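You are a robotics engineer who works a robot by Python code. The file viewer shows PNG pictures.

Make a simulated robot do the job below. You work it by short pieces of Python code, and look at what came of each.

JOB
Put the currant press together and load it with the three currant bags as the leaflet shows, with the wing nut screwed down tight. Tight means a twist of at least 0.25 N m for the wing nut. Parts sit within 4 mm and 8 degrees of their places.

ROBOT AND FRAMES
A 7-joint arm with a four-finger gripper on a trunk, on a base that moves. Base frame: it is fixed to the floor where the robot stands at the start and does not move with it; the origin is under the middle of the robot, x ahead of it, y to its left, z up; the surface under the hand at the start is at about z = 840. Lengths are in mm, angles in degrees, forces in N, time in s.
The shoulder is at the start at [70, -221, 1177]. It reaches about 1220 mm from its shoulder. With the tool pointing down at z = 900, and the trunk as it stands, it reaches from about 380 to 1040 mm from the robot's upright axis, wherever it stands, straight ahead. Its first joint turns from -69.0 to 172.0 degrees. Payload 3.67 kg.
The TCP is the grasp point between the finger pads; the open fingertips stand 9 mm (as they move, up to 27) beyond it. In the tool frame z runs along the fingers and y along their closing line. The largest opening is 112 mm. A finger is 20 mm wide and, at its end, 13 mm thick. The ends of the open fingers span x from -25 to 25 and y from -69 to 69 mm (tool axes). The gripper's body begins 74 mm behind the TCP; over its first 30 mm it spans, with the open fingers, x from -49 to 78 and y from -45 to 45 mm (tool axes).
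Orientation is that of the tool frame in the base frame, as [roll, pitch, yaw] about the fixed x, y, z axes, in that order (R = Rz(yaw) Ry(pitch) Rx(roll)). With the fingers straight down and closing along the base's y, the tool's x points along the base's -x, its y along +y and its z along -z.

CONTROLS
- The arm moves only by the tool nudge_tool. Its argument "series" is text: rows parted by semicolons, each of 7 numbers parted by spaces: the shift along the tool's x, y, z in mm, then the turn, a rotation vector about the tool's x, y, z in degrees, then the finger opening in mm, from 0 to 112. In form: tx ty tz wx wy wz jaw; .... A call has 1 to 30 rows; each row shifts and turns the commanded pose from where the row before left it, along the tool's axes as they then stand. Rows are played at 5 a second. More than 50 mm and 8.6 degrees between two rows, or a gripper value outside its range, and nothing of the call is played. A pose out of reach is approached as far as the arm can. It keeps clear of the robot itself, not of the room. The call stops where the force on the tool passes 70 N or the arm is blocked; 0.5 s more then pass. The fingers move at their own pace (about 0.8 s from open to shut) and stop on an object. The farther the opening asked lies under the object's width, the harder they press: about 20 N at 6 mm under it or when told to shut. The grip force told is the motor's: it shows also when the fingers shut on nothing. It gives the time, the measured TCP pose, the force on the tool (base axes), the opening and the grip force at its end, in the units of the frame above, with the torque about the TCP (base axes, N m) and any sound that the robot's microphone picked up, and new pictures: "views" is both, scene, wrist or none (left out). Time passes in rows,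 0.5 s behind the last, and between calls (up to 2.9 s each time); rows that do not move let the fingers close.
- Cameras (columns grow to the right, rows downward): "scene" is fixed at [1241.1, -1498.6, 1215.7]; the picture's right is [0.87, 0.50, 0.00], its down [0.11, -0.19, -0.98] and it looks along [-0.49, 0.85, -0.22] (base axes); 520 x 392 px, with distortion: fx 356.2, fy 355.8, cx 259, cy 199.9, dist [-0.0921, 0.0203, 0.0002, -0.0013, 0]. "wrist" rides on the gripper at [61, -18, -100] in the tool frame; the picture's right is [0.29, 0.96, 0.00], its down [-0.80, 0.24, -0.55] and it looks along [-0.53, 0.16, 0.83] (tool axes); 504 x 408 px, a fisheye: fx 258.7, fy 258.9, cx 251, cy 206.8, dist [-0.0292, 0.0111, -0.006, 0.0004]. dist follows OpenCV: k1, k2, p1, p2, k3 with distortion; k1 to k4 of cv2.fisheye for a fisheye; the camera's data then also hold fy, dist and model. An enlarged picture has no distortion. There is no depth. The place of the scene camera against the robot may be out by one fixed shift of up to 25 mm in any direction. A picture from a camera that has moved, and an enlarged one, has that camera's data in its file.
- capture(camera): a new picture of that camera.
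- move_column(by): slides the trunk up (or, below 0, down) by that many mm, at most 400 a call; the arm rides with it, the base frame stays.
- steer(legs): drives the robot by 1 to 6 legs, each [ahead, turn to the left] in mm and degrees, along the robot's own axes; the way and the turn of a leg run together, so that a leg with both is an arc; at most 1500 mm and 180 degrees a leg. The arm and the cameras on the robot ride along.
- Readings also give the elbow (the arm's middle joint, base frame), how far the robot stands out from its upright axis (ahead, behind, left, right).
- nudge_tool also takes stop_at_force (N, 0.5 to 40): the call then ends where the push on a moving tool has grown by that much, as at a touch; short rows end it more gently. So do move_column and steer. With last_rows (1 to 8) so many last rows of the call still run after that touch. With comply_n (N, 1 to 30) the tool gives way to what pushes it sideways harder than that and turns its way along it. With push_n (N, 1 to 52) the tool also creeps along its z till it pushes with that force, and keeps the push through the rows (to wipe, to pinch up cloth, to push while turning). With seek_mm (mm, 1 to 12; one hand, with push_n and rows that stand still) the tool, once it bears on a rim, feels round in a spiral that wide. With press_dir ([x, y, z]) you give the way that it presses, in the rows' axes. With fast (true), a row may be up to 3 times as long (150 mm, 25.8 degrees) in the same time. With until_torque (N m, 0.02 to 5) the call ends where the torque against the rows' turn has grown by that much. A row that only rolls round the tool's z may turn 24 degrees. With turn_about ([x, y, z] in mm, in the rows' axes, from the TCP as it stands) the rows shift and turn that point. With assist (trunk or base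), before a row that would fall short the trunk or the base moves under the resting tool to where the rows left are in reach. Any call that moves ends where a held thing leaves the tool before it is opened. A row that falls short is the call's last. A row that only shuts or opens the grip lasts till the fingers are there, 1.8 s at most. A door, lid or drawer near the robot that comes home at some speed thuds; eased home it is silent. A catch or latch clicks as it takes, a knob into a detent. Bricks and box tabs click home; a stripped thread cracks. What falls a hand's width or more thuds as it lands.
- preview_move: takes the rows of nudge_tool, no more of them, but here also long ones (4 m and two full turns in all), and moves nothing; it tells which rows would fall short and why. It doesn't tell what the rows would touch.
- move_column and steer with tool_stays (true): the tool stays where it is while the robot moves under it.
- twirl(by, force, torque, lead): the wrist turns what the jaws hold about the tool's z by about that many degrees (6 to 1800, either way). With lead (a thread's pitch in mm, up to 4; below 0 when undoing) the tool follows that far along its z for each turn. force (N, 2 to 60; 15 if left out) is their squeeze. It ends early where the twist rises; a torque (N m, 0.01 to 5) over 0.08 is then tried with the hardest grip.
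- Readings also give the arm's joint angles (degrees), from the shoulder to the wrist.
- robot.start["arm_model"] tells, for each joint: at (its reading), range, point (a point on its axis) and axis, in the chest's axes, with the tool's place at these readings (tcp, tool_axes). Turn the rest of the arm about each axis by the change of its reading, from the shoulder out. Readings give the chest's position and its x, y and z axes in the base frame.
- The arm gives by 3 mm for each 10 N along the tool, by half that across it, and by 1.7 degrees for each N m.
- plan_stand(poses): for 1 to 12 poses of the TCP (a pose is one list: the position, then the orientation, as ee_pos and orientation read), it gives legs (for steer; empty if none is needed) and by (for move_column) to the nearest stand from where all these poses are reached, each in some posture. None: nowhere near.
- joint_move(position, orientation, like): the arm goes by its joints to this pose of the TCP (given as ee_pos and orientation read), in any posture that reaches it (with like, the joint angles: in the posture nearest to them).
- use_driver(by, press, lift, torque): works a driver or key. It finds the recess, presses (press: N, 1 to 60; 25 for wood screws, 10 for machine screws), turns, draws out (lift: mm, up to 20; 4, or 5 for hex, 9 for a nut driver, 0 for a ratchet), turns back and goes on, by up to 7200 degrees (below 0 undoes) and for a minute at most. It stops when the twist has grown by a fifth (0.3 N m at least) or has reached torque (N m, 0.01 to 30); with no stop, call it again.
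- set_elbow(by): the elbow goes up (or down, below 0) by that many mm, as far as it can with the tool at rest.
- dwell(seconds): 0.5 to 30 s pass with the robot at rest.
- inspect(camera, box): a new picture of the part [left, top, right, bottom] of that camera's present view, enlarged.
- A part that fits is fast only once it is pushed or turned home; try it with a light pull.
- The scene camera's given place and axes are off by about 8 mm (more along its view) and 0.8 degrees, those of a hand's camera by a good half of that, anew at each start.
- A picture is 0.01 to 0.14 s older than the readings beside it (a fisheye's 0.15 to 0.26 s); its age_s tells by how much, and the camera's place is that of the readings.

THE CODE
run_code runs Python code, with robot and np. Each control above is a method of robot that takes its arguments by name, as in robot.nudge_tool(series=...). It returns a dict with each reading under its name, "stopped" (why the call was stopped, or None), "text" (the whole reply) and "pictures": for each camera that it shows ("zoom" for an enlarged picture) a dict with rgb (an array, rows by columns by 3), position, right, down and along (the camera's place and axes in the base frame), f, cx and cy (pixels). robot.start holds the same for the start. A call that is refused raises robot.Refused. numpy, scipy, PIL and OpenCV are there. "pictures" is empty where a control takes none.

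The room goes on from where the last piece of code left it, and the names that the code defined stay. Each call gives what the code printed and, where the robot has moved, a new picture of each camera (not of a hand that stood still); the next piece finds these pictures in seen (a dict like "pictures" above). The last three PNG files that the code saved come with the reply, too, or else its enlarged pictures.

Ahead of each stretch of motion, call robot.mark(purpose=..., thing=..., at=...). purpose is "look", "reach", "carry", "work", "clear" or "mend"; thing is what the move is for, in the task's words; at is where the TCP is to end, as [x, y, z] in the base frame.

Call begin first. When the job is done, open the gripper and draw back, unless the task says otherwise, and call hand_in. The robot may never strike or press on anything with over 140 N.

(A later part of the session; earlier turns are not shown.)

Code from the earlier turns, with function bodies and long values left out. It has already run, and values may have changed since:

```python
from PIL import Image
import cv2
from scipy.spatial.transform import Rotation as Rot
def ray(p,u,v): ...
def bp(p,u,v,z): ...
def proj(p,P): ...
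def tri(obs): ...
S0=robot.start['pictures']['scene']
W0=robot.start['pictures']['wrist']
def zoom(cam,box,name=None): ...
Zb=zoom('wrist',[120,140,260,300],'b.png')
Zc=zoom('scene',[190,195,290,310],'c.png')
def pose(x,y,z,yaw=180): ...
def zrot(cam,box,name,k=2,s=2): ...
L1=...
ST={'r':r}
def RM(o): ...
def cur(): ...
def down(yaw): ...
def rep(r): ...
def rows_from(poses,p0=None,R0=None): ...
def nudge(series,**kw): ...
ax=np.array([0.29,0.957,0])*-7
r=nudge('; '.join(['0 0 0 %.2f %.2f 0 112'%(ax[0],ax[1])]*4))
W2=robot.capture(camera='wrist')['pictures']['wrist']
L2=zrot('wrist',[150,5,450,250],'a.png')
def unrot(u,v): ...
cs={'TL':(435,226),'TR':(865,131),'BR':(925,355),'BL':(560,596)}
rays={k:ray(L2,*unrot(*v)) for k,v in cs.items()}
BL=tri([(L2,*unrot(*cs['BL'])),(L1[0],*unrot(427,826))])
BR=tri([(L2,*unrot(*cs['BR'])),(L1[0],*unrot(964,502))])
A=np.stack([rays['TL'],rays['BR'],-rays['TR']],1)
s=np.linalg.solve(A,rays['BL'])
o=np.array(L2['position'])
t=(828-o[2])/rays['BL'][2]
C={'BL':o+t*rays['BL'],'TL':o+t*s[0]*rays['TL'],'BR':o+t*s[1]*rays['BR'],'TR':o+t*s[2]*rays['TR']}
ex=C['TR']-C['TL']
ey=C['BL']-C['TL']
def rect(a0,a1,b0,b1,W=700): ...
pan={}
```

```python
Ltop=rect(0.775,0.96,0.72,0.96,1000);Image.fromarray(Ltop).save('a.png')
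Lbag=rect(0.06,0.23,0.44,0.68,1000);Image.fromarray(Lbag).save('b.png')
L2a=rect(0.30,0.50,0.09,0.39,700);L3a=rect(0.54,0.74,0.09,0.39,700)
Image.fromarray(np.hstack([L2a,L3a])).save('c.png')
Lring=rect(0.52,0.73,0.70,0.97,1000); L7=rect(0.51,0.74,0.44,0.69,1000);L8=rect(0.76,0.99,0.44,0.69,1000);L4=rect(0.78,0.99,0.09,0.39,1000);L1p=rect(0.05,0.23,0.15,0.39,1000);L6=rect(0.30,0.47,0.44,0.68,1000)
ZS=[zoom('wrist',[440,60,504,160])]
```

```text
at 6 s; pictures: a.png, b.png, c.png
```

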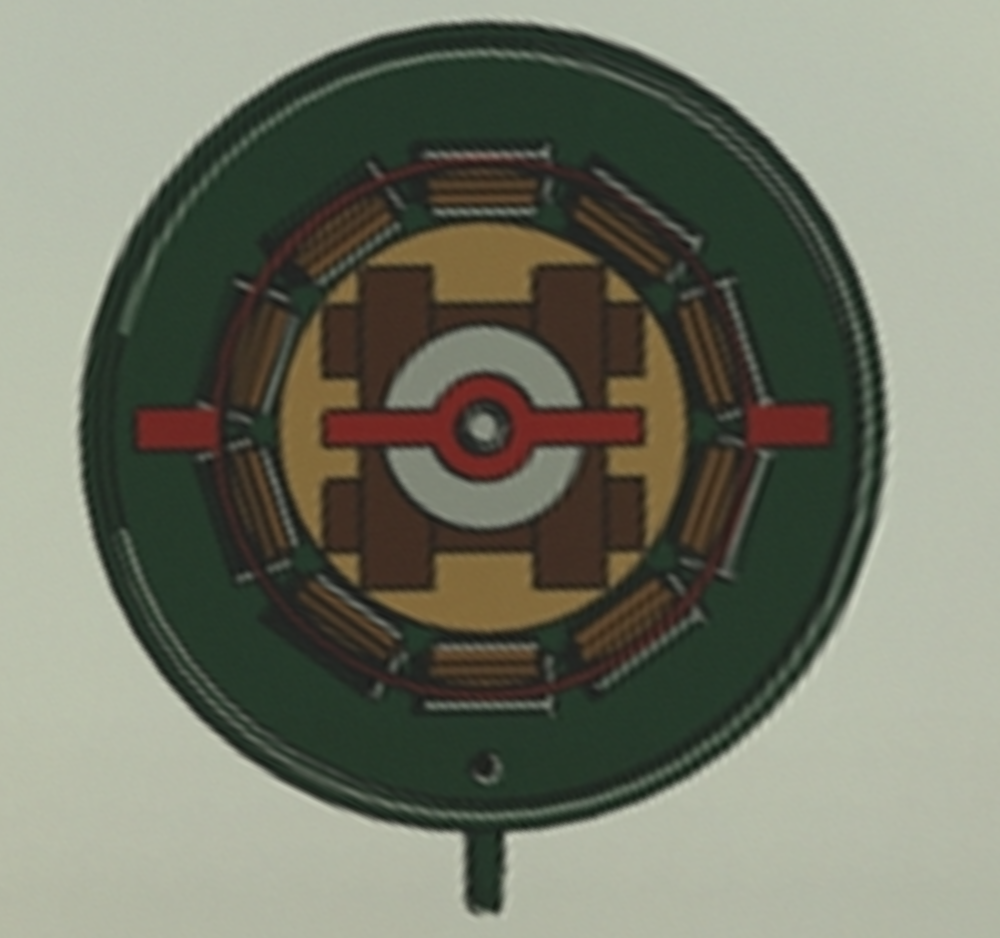

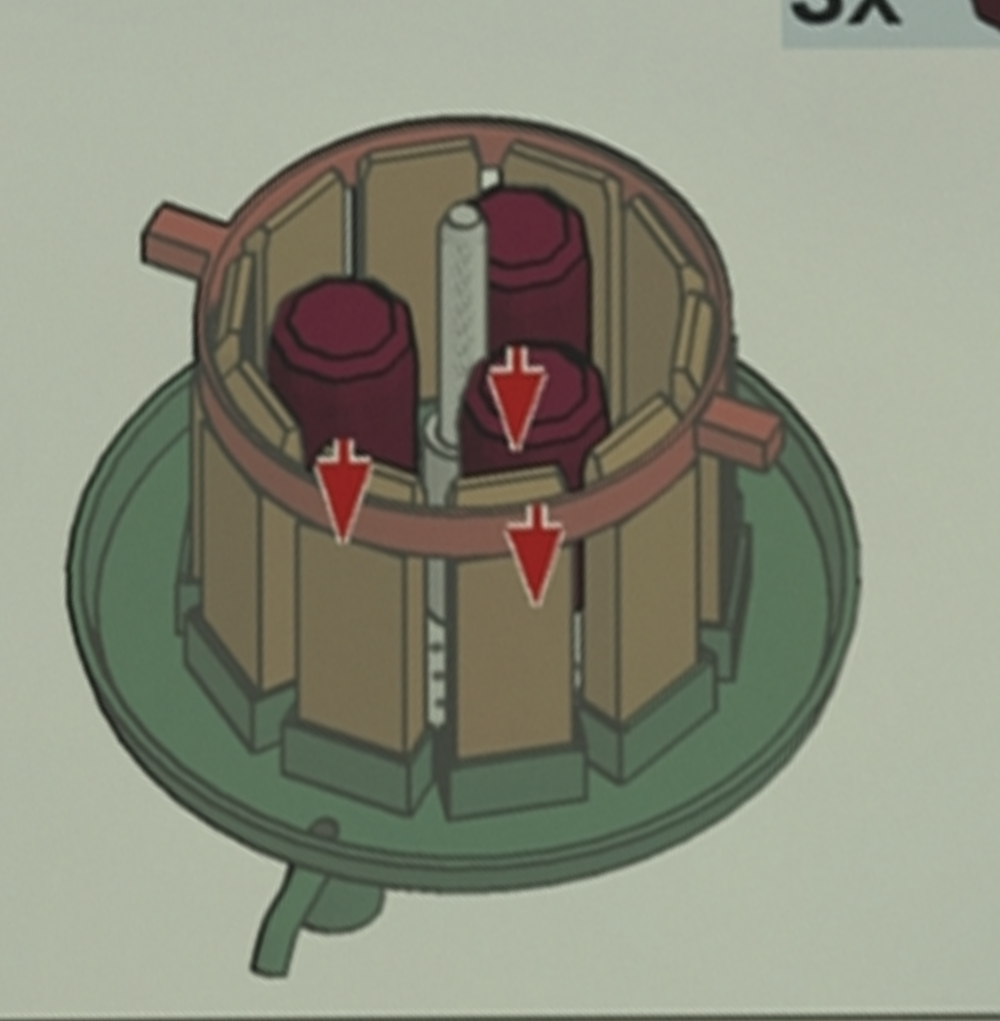

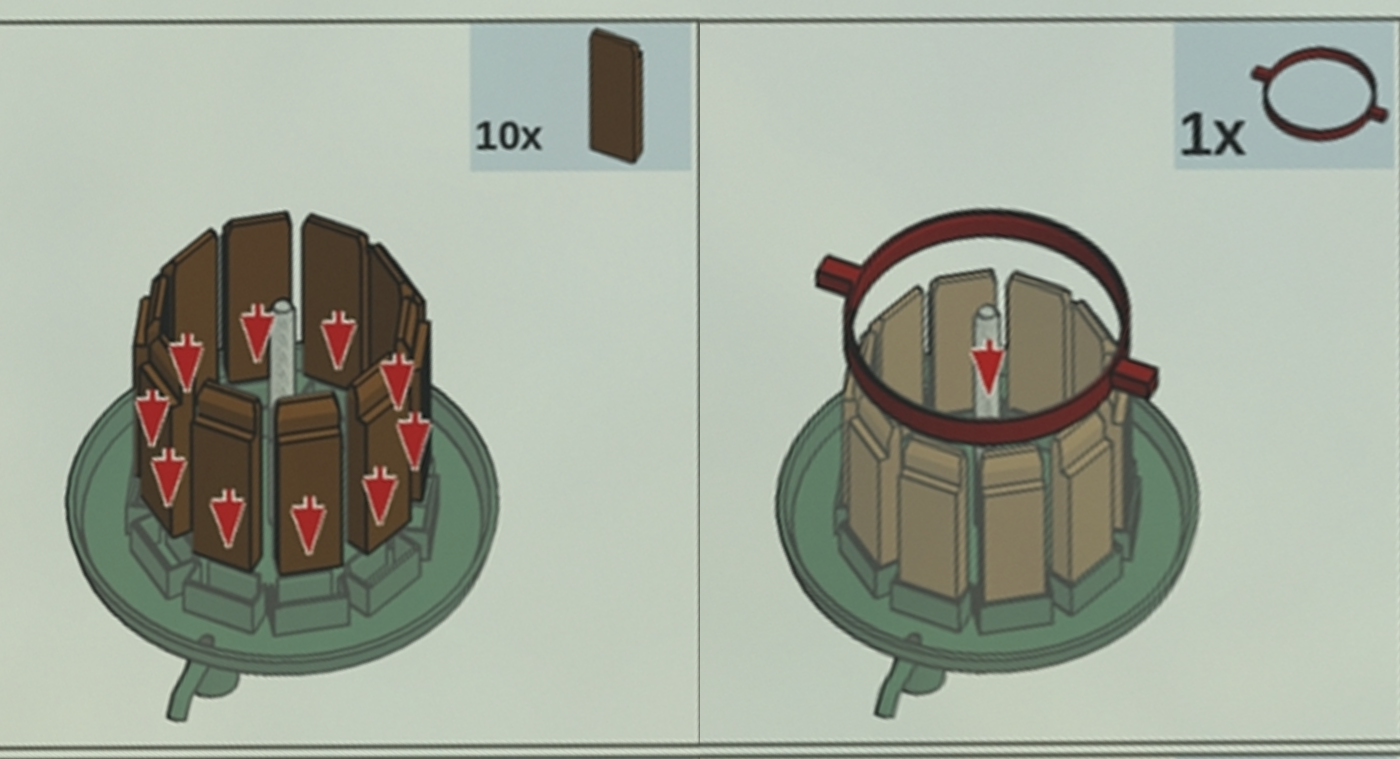

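```python
robot.mark(purpose='reach',thing='staves',at=[755,-325,1190])
r=robot.steer(legs=[[0,27]]);ST['r']=r;rep(r);print(r['robot x, y, heading'])
W3=robot.capture(camera='wrist')['pictures']['wrist']
uv=proj(W3,[[812,-850,900]])[0];print(uv)
P3=zrot('wrist',[uv[0]-75,uv[1]-75,uv[0]+75,uv[1]+75],'a.png')
```

```text
t 7.6 pos [565.4, -676.8, 1190.5] ori [171.5, 26.7, 142.7] F [0.8, -0.5, -0.1] T [0.02, -0.01, -0.01] w 111.9 gf 0.1 stop None
   J [169.7, 9.9, 15.2, 124.8, -26.1, -21.5, 32.7]
[108.8, -198.4, -35.3]
[209.7 148.1]
at 8 s; pictures: scene, wrist, a.png
```

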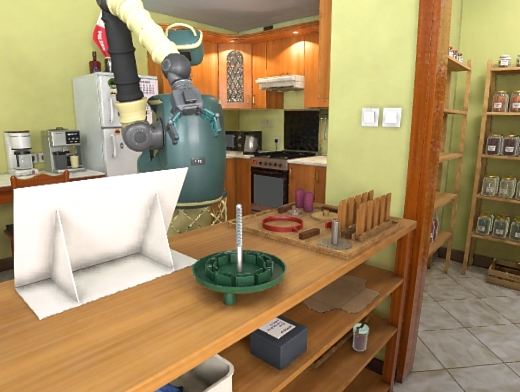

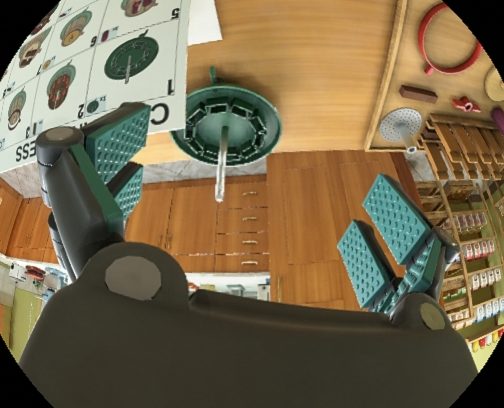

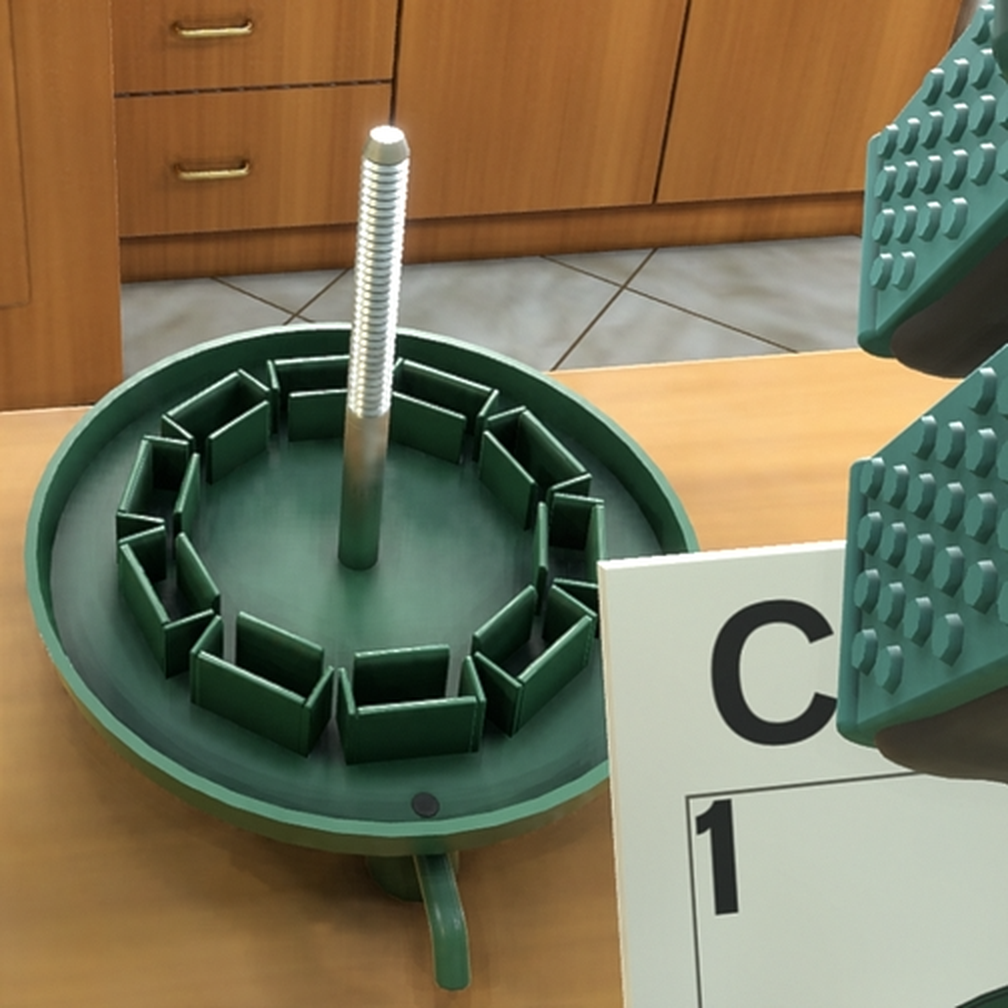

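```python
P3b=zrot('wrist',[180,85,268,170],'a.png')
P3c=zoom('wrist',[190,130,260,210])
P3d=zrot('wrist',[370,70,504,190],'b.png')
r=robot.steer(legs=[[0,35]]);ST['r']=r;rep(r);print(r['robot x, y, heading'],r['stands out'])
W4=robot.capture(camera='wrist')['pictures']['wrist']
uv=proj(W4,[[980,-280,900]])[0];print(uv)
P4=zrot('wrist',[uv[0]-95,uv[1]-75,uv[0]+95,uv[1]+75],'c.png')
```

```text
t 9.9 pos [758.1, -321.4, 1190.2] ori [171.3, 26.6, 178.0] F [0.8, 0.7, 1.6] T [0.03, 0.0, 0.0] w 111.9 gf 0.0 stop None
   J [169.7, 9.9, 15.2, 124.8, -26.1, -21.5, 32.7]
[106.6, -199.4, -0.2] [679.0, 280.0, 300.0, 377.0]
[237.8 124.4]
at 10 s; pictures: scene, wrist, a.png, b.png, c.png
```

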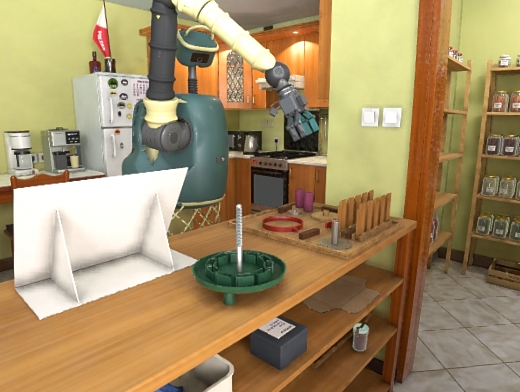

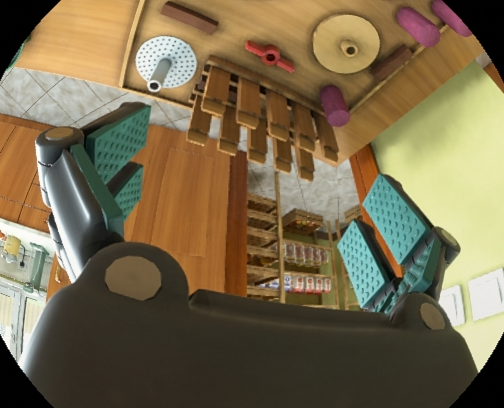

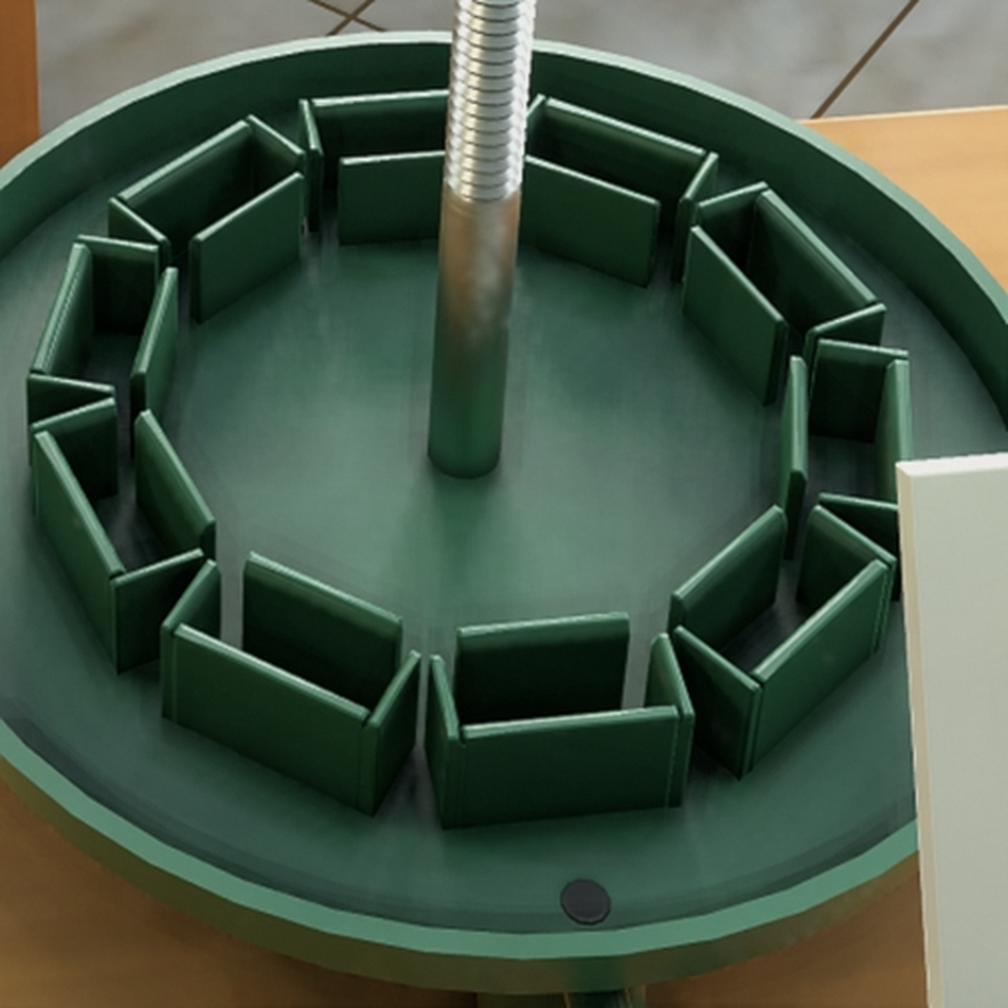

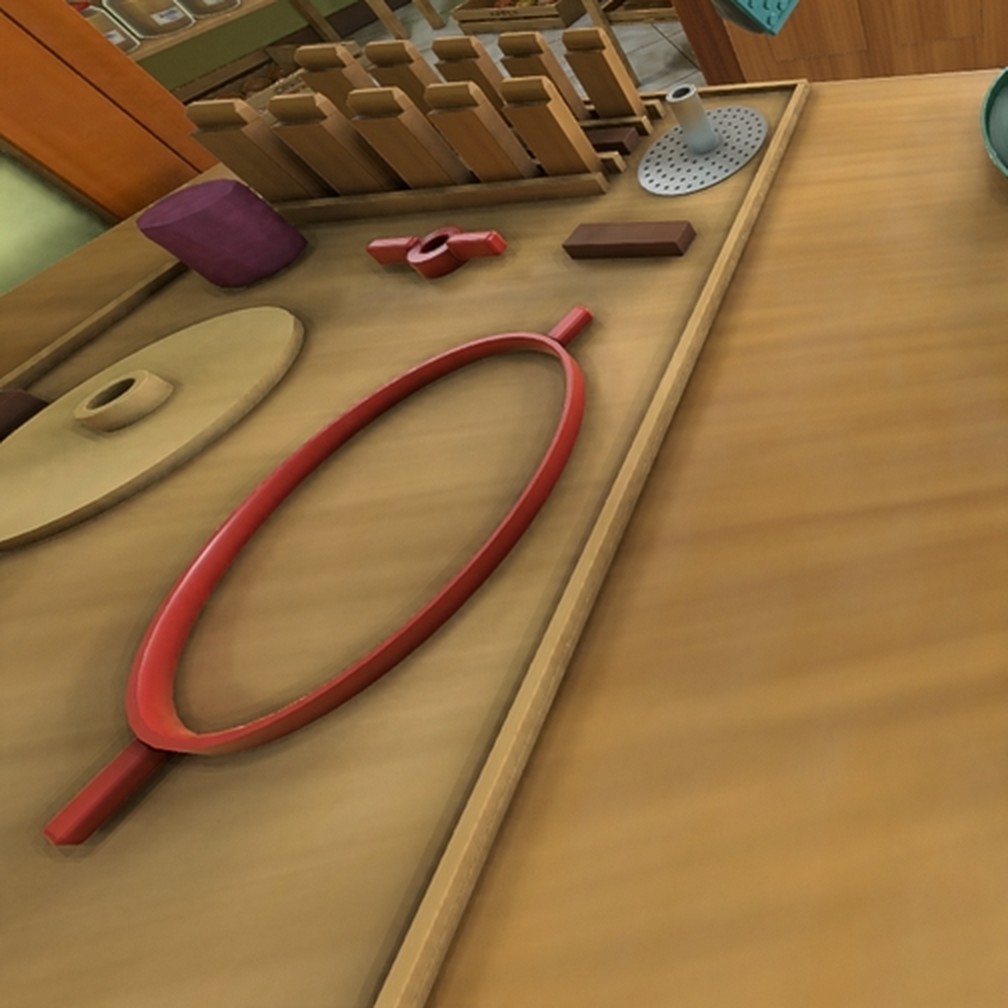

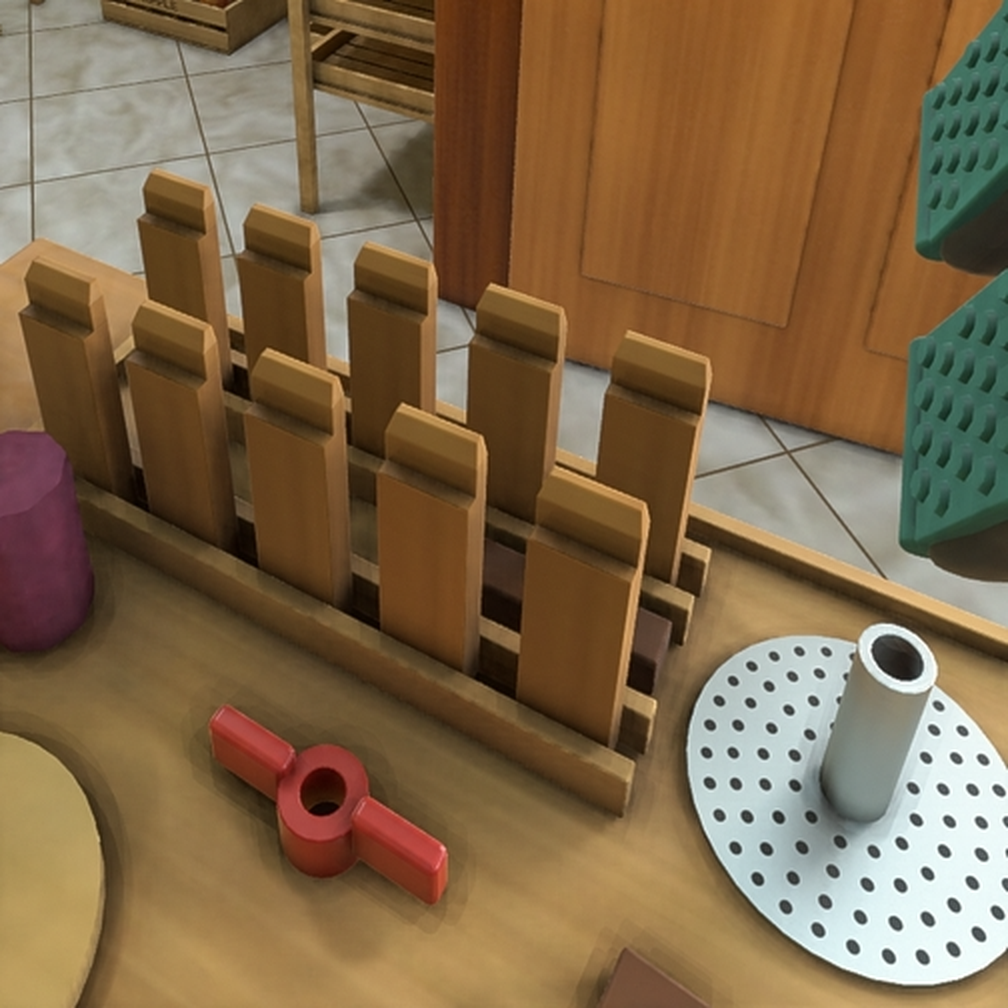

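```python
from PIL import ImageDraw
def show(p,name,s=2,pts=None,lines=None,grid=True,crop=None):
    im=Image.fromarray(p['rgb']); im=im.resize((im.width*s,im.height*s),Image.BICUBIC); d=ImageDraw.Draw(im)
    if lines is not None:
        for L in lines:
            L=np.array(L,float); 
            if len(L)==2: L=np.linspace(L[0],L[1],6)
            uv=(proj(p,L)+0.5)*s-0.5; d.line([tuple(x) for x in uv],fill=(0,255,255),width=1)
    if pts is not None:
        for x in (proj(p,pts)+0.5)*s-0.5: d.ellipse([x[0]-2,x[1]-2,x[0]+2,x[1]+2],outline=(255,255,0))
    if crop: im=im.crop(crop)
    im.save(name); return im
def U(u,v,s=2): return (u+0.5)/s-0.5,(v+0.5)/s-0.5
R4a=zoom('wrist',[180,65,265,160]);show(R4a,'a.png')
R4b=zoom('wrist',[260,95,345,185]);show(R4b,'b.png')
R4c=zoom('wrist',[125,0,230,100]);R4d=zoom('wrist',[240,10,390,130]);R4e=zoom('wrist',[360,0,480,90])
SR=zoom('scene',[330,187,398,245]);show(SR,'c.png')
```

```text
at 10 s; pictures: a.png, b.png, c.png
```

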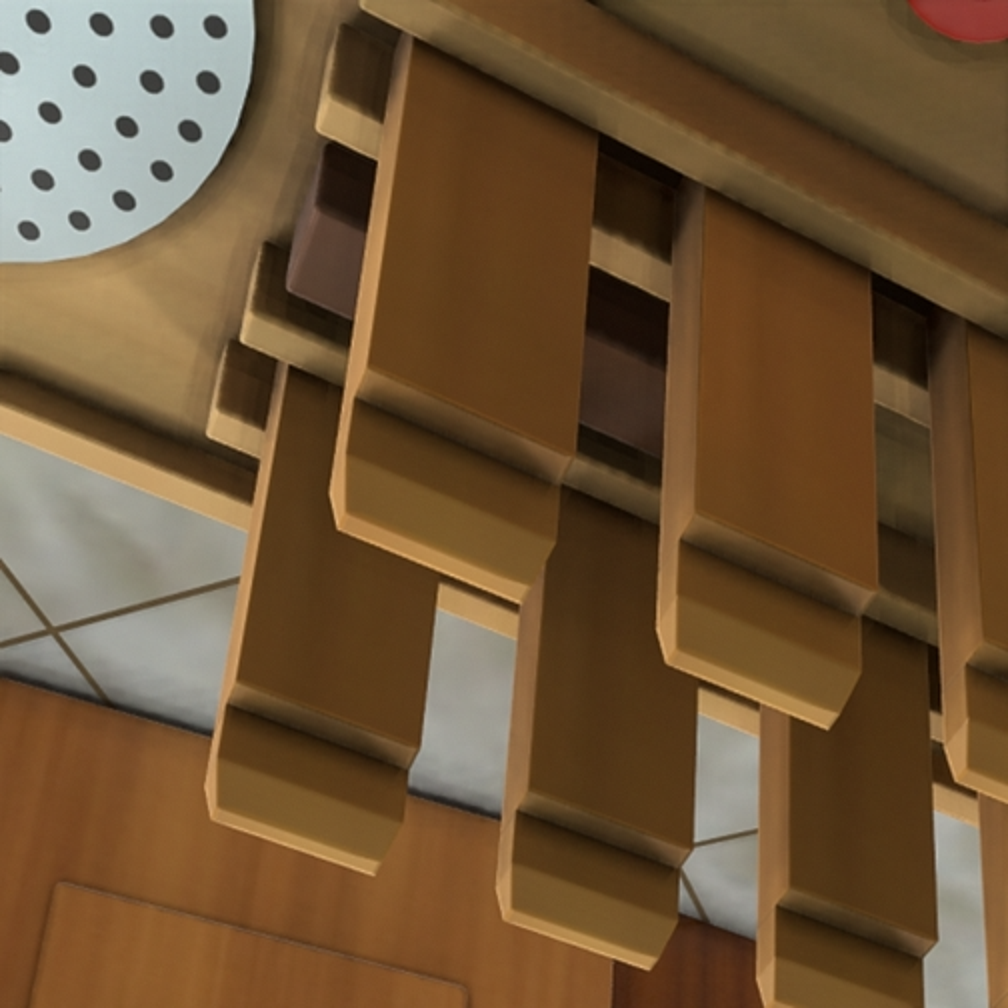

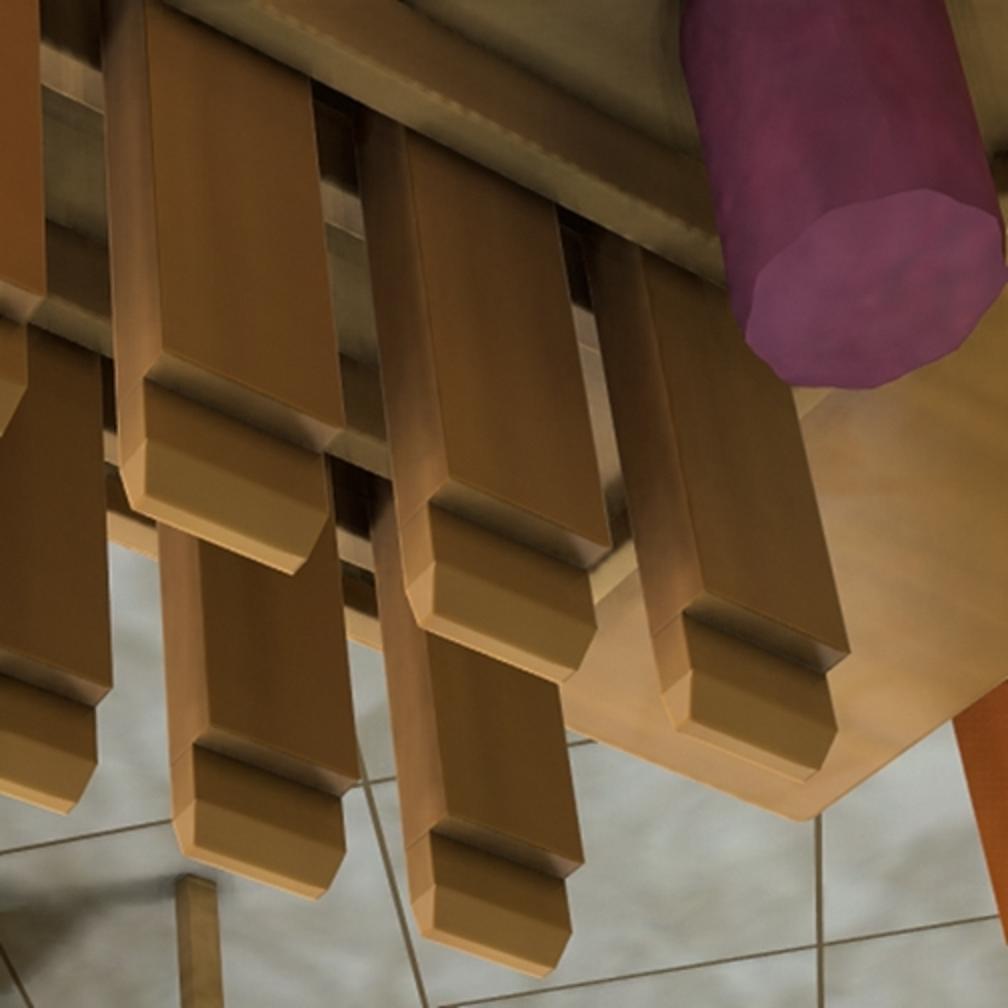

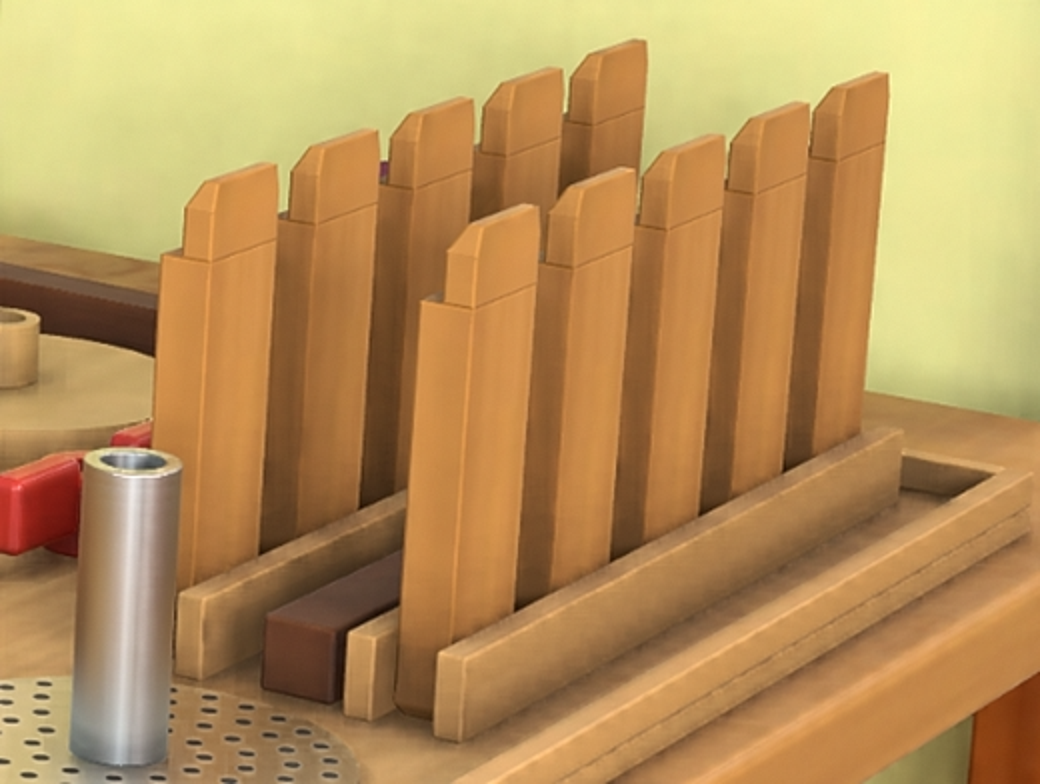

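```python
FL=zoom('wrist',[60,90,190,240]);show(FL,'a.png')
FR=zoom('wrist',[325,165,465,320]);show(FR,'b.png')
uv=proj(S0,[ST['r']['ee_pos']])[0]
FS=zoom('scene',[uv[0]-40,uv[1]-45,uv[0]+40,uv[1]+20]);show(FS,'c.png')
p,R=cur()
def toolcam(pic,p,R):
    q=dict(pic); q['position']=R.T@(np.array(pic['position'])-p)
    for k in ('right','down','along'): q[k]=R.T@np.array(pic[k])
    return q
FLt=toolcam(FL,p,R);FRt=toolcam(FR,p,R)
with np.printoptions(precision=4): print([FLt[k] for k in ('position','right','down','along')]); print([toolcam(W0,np.array(robot.start['ee_pos']),RM(robot.start['orientation']))[k] for k in ('position','right','down','along')])
```

```text
[array([ 61.638 , -18.9702, -99.749 ]), array([0.2887, 0.9574, 0.0007]), array([-0.7964,  0.2405, -0.555 ]), array([-0.5315,  0.1597,  0.8319])]
[array([ 61.2   , -17.3268, -99.2304]), array([0.2885, 0.9575, 0.0012]), array([-0.797 ,  0.2409, -0.554 ]), array([-0.5307,  0.1588,  0.8325])]
at 10 s; pictures: a.png, b.png, c.png
```

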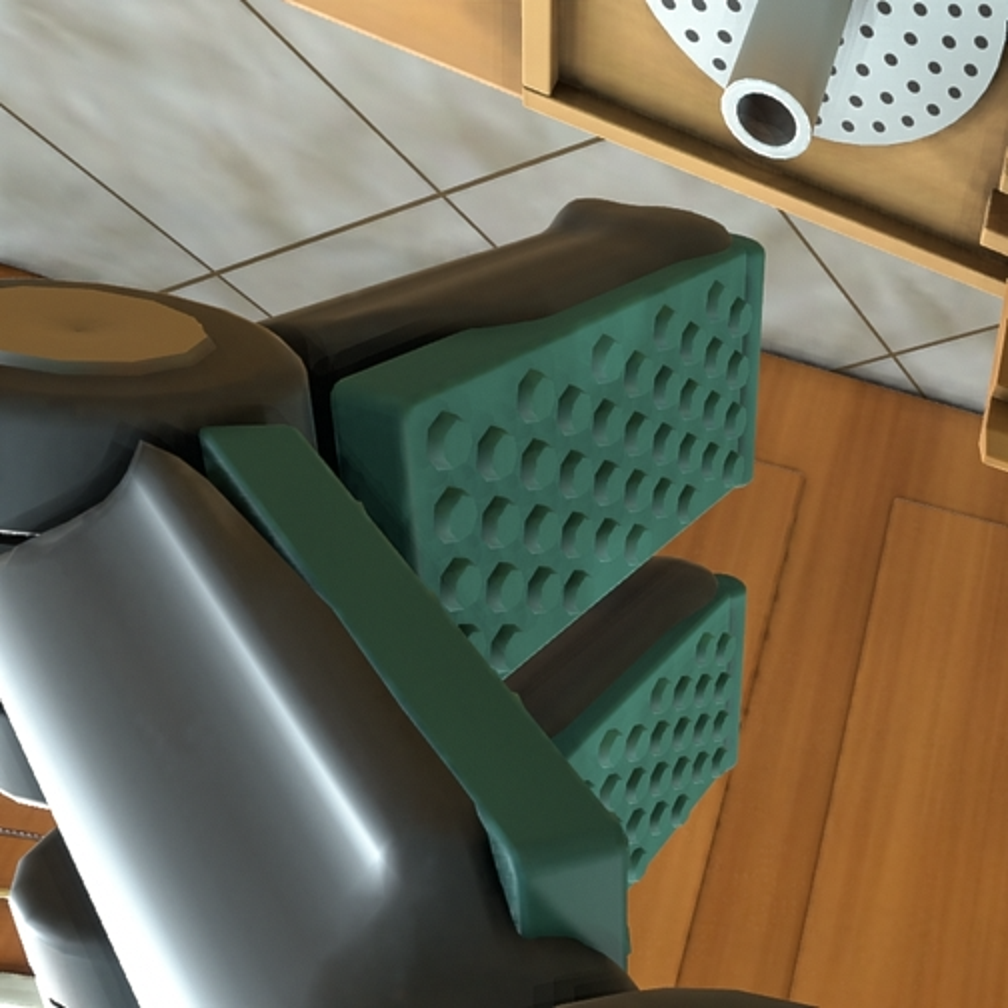

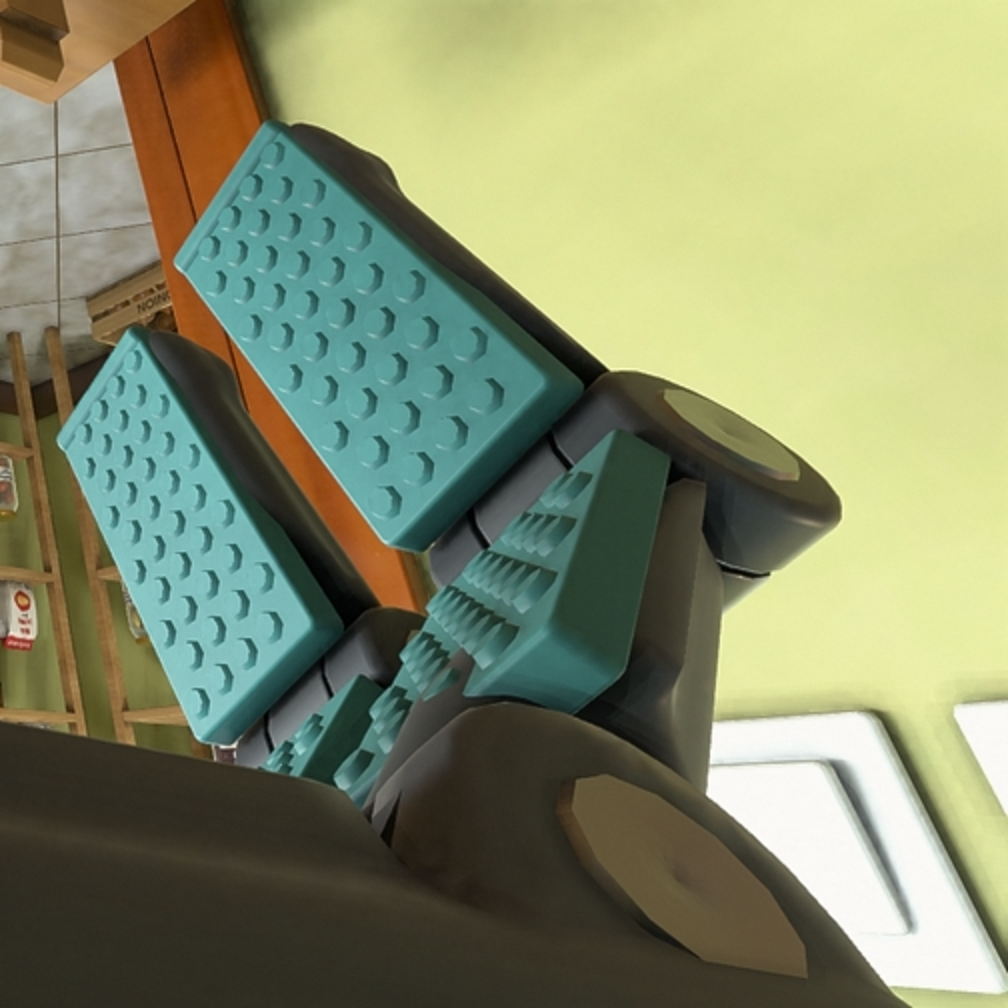

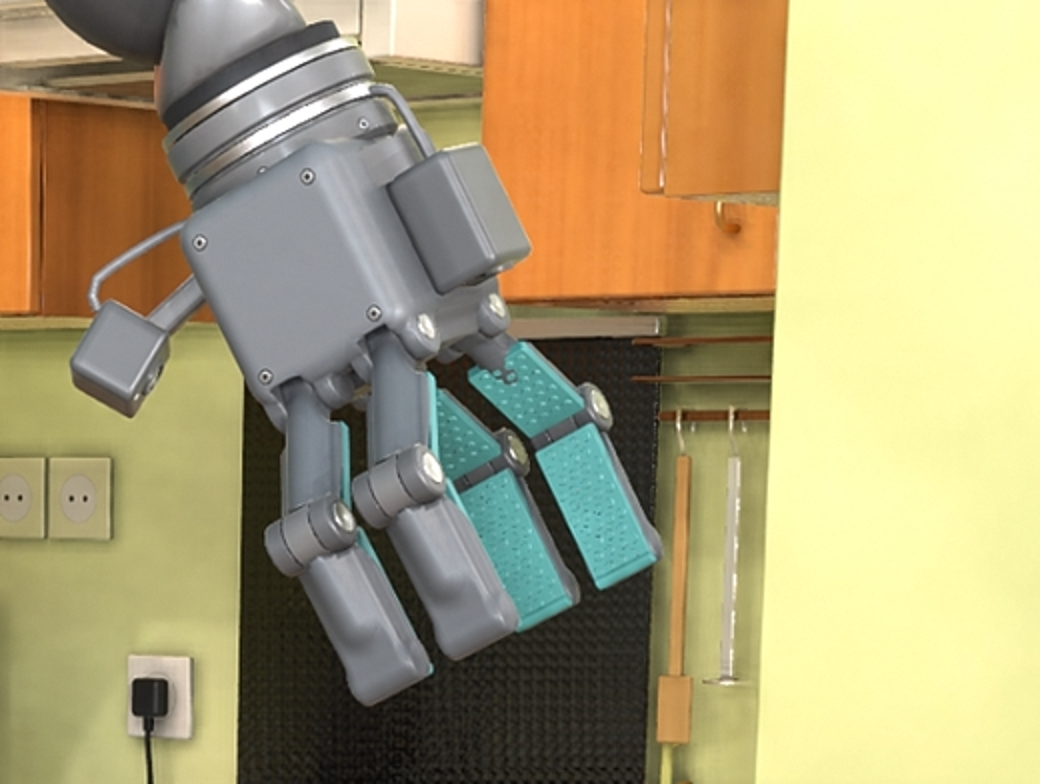

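```python
def bpl(p,u,v,n,c):
    d=ray(p,u,v);o=np.array(p['position']);n=np.array(n,float);return o+d*(c-n@o)/(n@d)
Lc=[(763,248),(751,484),(745,588),(737,764),(407,410)]
Rc=[(265,124),(175,263),(129,330),(57,441),(547,385),(388,545),(323,635),(198,740)]
for uv in Lc: print('L',bpl(FLt,*U(*uv),[0,1,0],-56))
for uv in Rc: print('R',bpl(FRt,*U(*uv),[0,1,0],56))
# shoulder outer corners of staves from W4 and the scene
print(tri([(R4a,*U(361,367)),(SR,*U(161,253))]))
print(tri([(R4a,*U(235,682)),(SR,*U(421,301))]))
print(tri([(R4a,*U(338,528)),(SR,*U(216,181))]))
print(tri([(R4b,*U(848,652)),(Zb,354,367)]))
print('tube top',tri([(FL,*U(767,118)),(P3d,*unrot(681,92))]),tri([(FL,*U(767,118)),(SR,*U(133,461))]))
print('spindle top',tri([(P3,*unrot(386,134)),(Zc,257,31)]))
```

```text
L [ 30.  -56.   10.3]
L [  9.4 -56.   10.6]
L [ -1.2 -56.   10.6]
L [-22.  -56.   11.2]
L [ 31.3 -56.  -37.8]
R [31.5 56.   5.1]
R [12.8 56.   4.7]
R [ 2.3 56.   4.9]
R [-16.7  56.    4.5]
R [ 32.1  56.  -39.8]
R [ 14.   56.  -39.6]
R [  3.9  56.  -41.1]
R [-14.8  56.  -39.6]
(array([ 892.7, -351.9,  937.2]), [4.200188722404361, 4.200188722404341])
(array([ 962.7, -365.7,  937.3]), [4.977378959653629, 4.9773789596537386])
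(array([ 906.1, -351.9,  957.8]), [4.513754907316684, 4.513754907316781])
(array([942.4, -99.1, 951.6]), [3.9712062912630883, 3.9712062912631865])
tube top (array([ 907.9, -432.1,  919.6]), [0.36007025653873237, 0.36007025653897384]) (array([ 914.3, -436.7,  906. ]), [3.7574047669345214, 3.7574047669343513])
spindle top (array([ 801.4, -818.6, 1028.7]), [6.4788061140366375, 6.4788061140365505])
at 10 s; pictures: none, as the robot has not moved
```

```python
def Rof(w): return Rot.from_rotvec([w[4],w[5],0],degrees=True).as_matrix()@down(w[3])
def decomp(R,near):
    z=R[:,2]; a=np.cross([0,0,-1.],z); s=np.linalg.norm(a); ang=np.arctan2(s,-z[2])
    rv=a/s*ang if s>1e-9 else np.zeros(3)
    R2=Rot.from_rotvec(rv).as_matrix().T@R; yaw=np.degrees(np.arctan2(R2[1,0],R2[0,0]))
    yaw+=360*np.round((near-yaw)/360); return yaw,np.degrees(rv[0]),np.degrees(rv[1])
ST['yaw']=178.;ST['jaw']=112.
def state():
    p,R=cur(); y,a,b=decomp(R,ST['yaw']); return np.array([*p,y,a,b,ST['jaw']])
def WP(p,yaw,jaw,tilt=(0,0),v=46,w=8.2): return (np.array([*p,yaw,*tilt,jaw],float),v,w)
def plan(wps,win=1.6,s0=None):
    s0=state() if s0 is None else s0
    K=[s0];T=[0.]
    for q,v,w in wps:
        d=q-K[-1]; dt=max(np.linalg.norm(d[:3])/v,np.linalg.norm(d[3:6])/w,1e-3); K.append(q);T.append(T[-1]+dt)
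    K=np.array(K);T=np.array(T); n=int(np.ceil(T[-1]+win-0.3)); out=[]
    for i in range(1,n+1):
        t=(T[-1]+win)*i/n-win/2; ts=np.clip(t+np.linspace(-win/2,win/2,21),0,T[-1])
        out.append(np.array([np.interp(ts,T,K[:,k]).mean() for k in range(7)]))
    out[-1]=K[-1].copy()
    return out
def ser(path,s0=None):
    s0=state() if s0 is None else s0
    return rows_from([(q[:3],Rof(q),min(112,max(0,q[6]))) for q in path],s0[:3],Rof(s0))
LOG=[]
def go(wps,win=1.6,hold=0,**kw):
    s0=state(); path=plan(wps,win,s0); path+= [path[-1]]*hold
    while path:
        part,path=path[:30],path[30:]
        r=nudge(ser(part,s0),**kw); s0=part[-1]
        ST['yaw']=part[-1][3];ST['jaw']=part[-1][6];ST['cmd']=part[-1]
        if r['stopped']: break
    e=state()-ST['cmd'];print('   rows ok; reading-target',np.round(e[:6],2))
    return r
def prev(wps,s0=None):
    s0_=state(); print(robot.preview_move(series=ser([w[0] for w in wps],s0_))['text'])
VIEWS={}
def snap(name):
    w=robot.capture(camera='wrist')['pictures']['wrist']; p,R=cur()
    VIEWS[name]=dict(pic=w,p=p,R=R,cmd=ST.get('cmd')); 
    with np.printoptions(precision=2): print(name,'cam in tool',toolcam(w,p,R)['position'])
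    return w
print(state())
pl=plan([WP([948,-118,1045],77.5,40)]);print(len(pl))
prev([WP([948,-118,1045],77.5,40),WP([948,-118,955],77.5,40),WP([1020,-130,955],77.5,40),WP([1020,-130,1150],77.5,40),WP([950,-500,1170],170,40),WP([865,-835,1170],257.5,40),WP([865,-835,990],257.5,40)])
```

```text
[ 758.1 -321.4 1190.2  180.1    8.1  -26.7  112. ]
15
every row is in reach
at 10 s; pictures: scene, wrist
```

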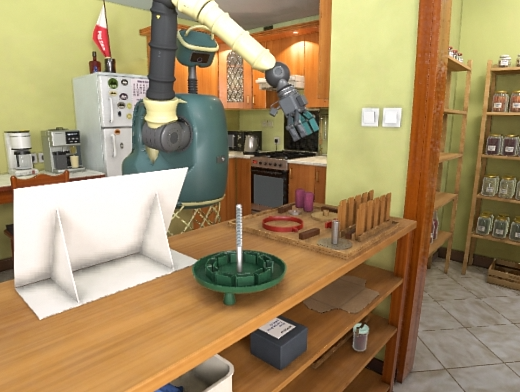

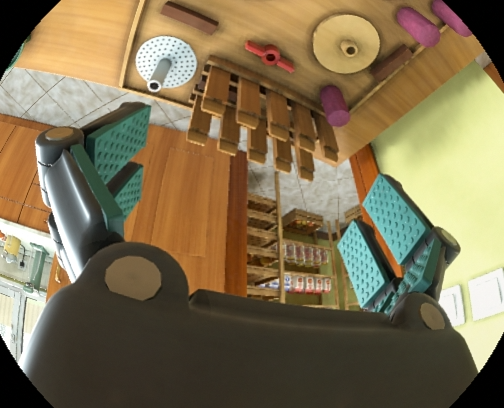

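```python
snap('v4')
robot.mark(purpose='reach',thing='stave 1',at=[948,-118,1030])
go([WP([948,-118,1030],77.5,44)])
W5=snap('v5')
uv=proj(W5,[[945,-118,940]])[0];print(uv)
R5a=zoom('wrist',[uv[0]-70,uv[1]-70,uv[0]+70,uv[1]+70]);show(R5a,'a.png')
```

```text
v4 cam in tool [ 61.64 -18.97 -99.75]
t 14.5 pos [945.9, -118.1, 1032.7] ori [179.9, 0.0, 77.5] F [0.2, 0.4, 0.5] T [-0.04, 0.01, 0.04] w 44.0 gf 0.1 stop None
   J [133.2, -13.6, 17.7, 76.5, -4.9, -55.4, 127.1]
    ["joints allow a turn about the tool's z of: [20.0, -330.0]"]
   rows ok; reading-target [-2.1 -0.1  2.7  0.  -0.  -0.1]
v5 cam in tool [ 60.97 -18.67 -98.43]
[250.  137.5]
at 15 s; pictures: scene, wrist, a.png
```

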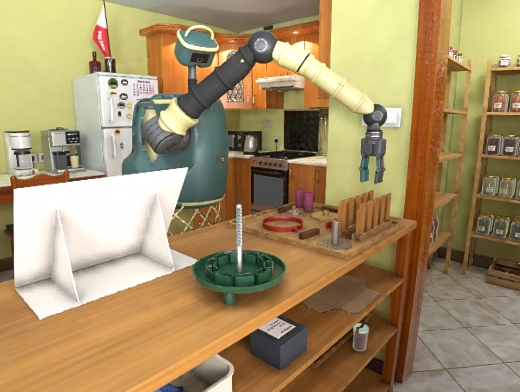

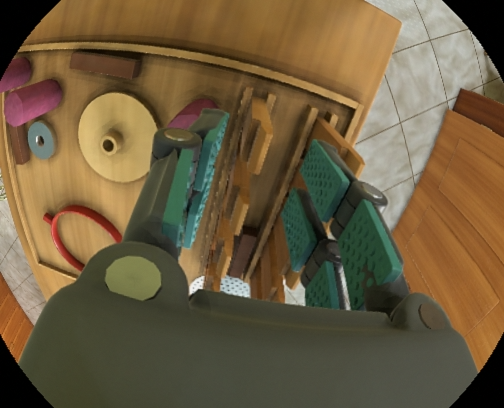

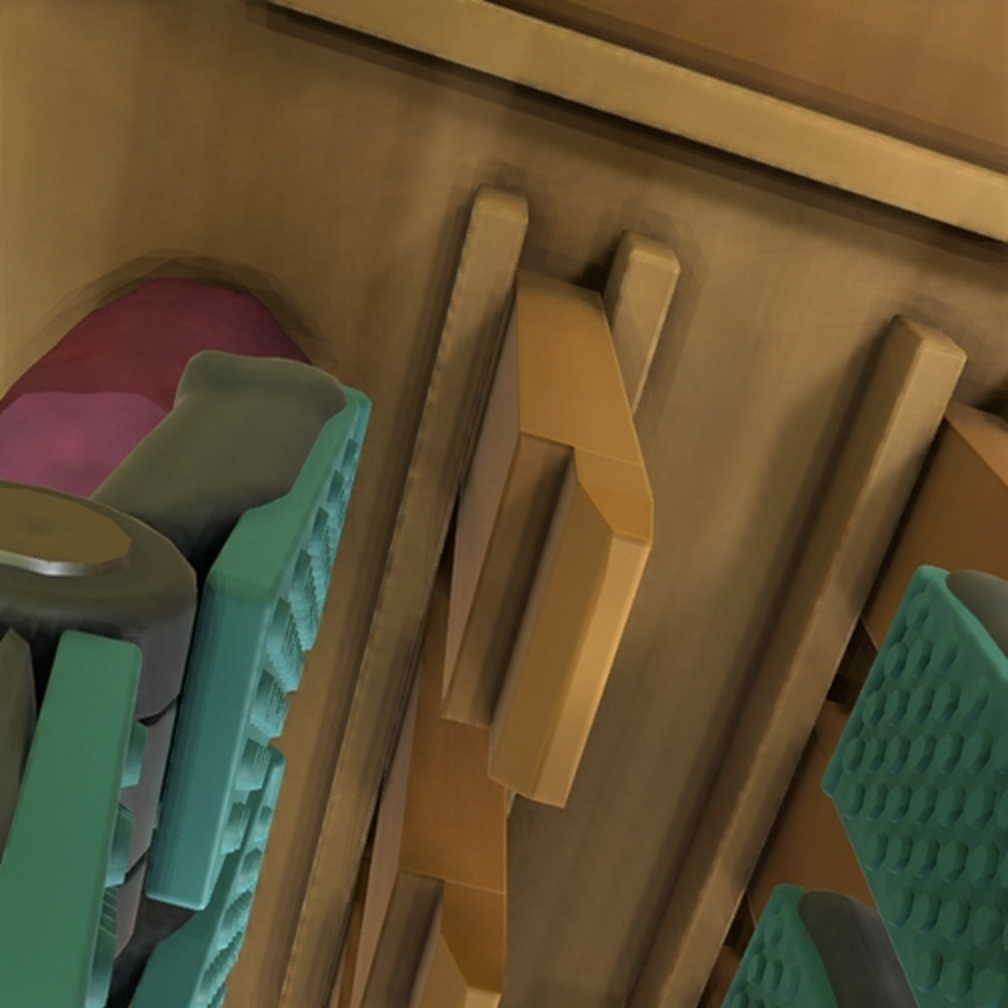

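```python
R5b=zoom('wrist',[60,40,170,190]);show(R5b,'a.png')
R5c=zoom('wrist',[180,200,290,305]);show(R5c,'b.png')
R5d=zoom('wrist',[10,110,70,170]);R5e=zoom('wrist',[30,190,130,280]);R5f=zoom('wrist',[290,85,380,185])
show(R4d,'c.png')
```

```text
at 15 s; pictures: a.png, b.png, c.png
```

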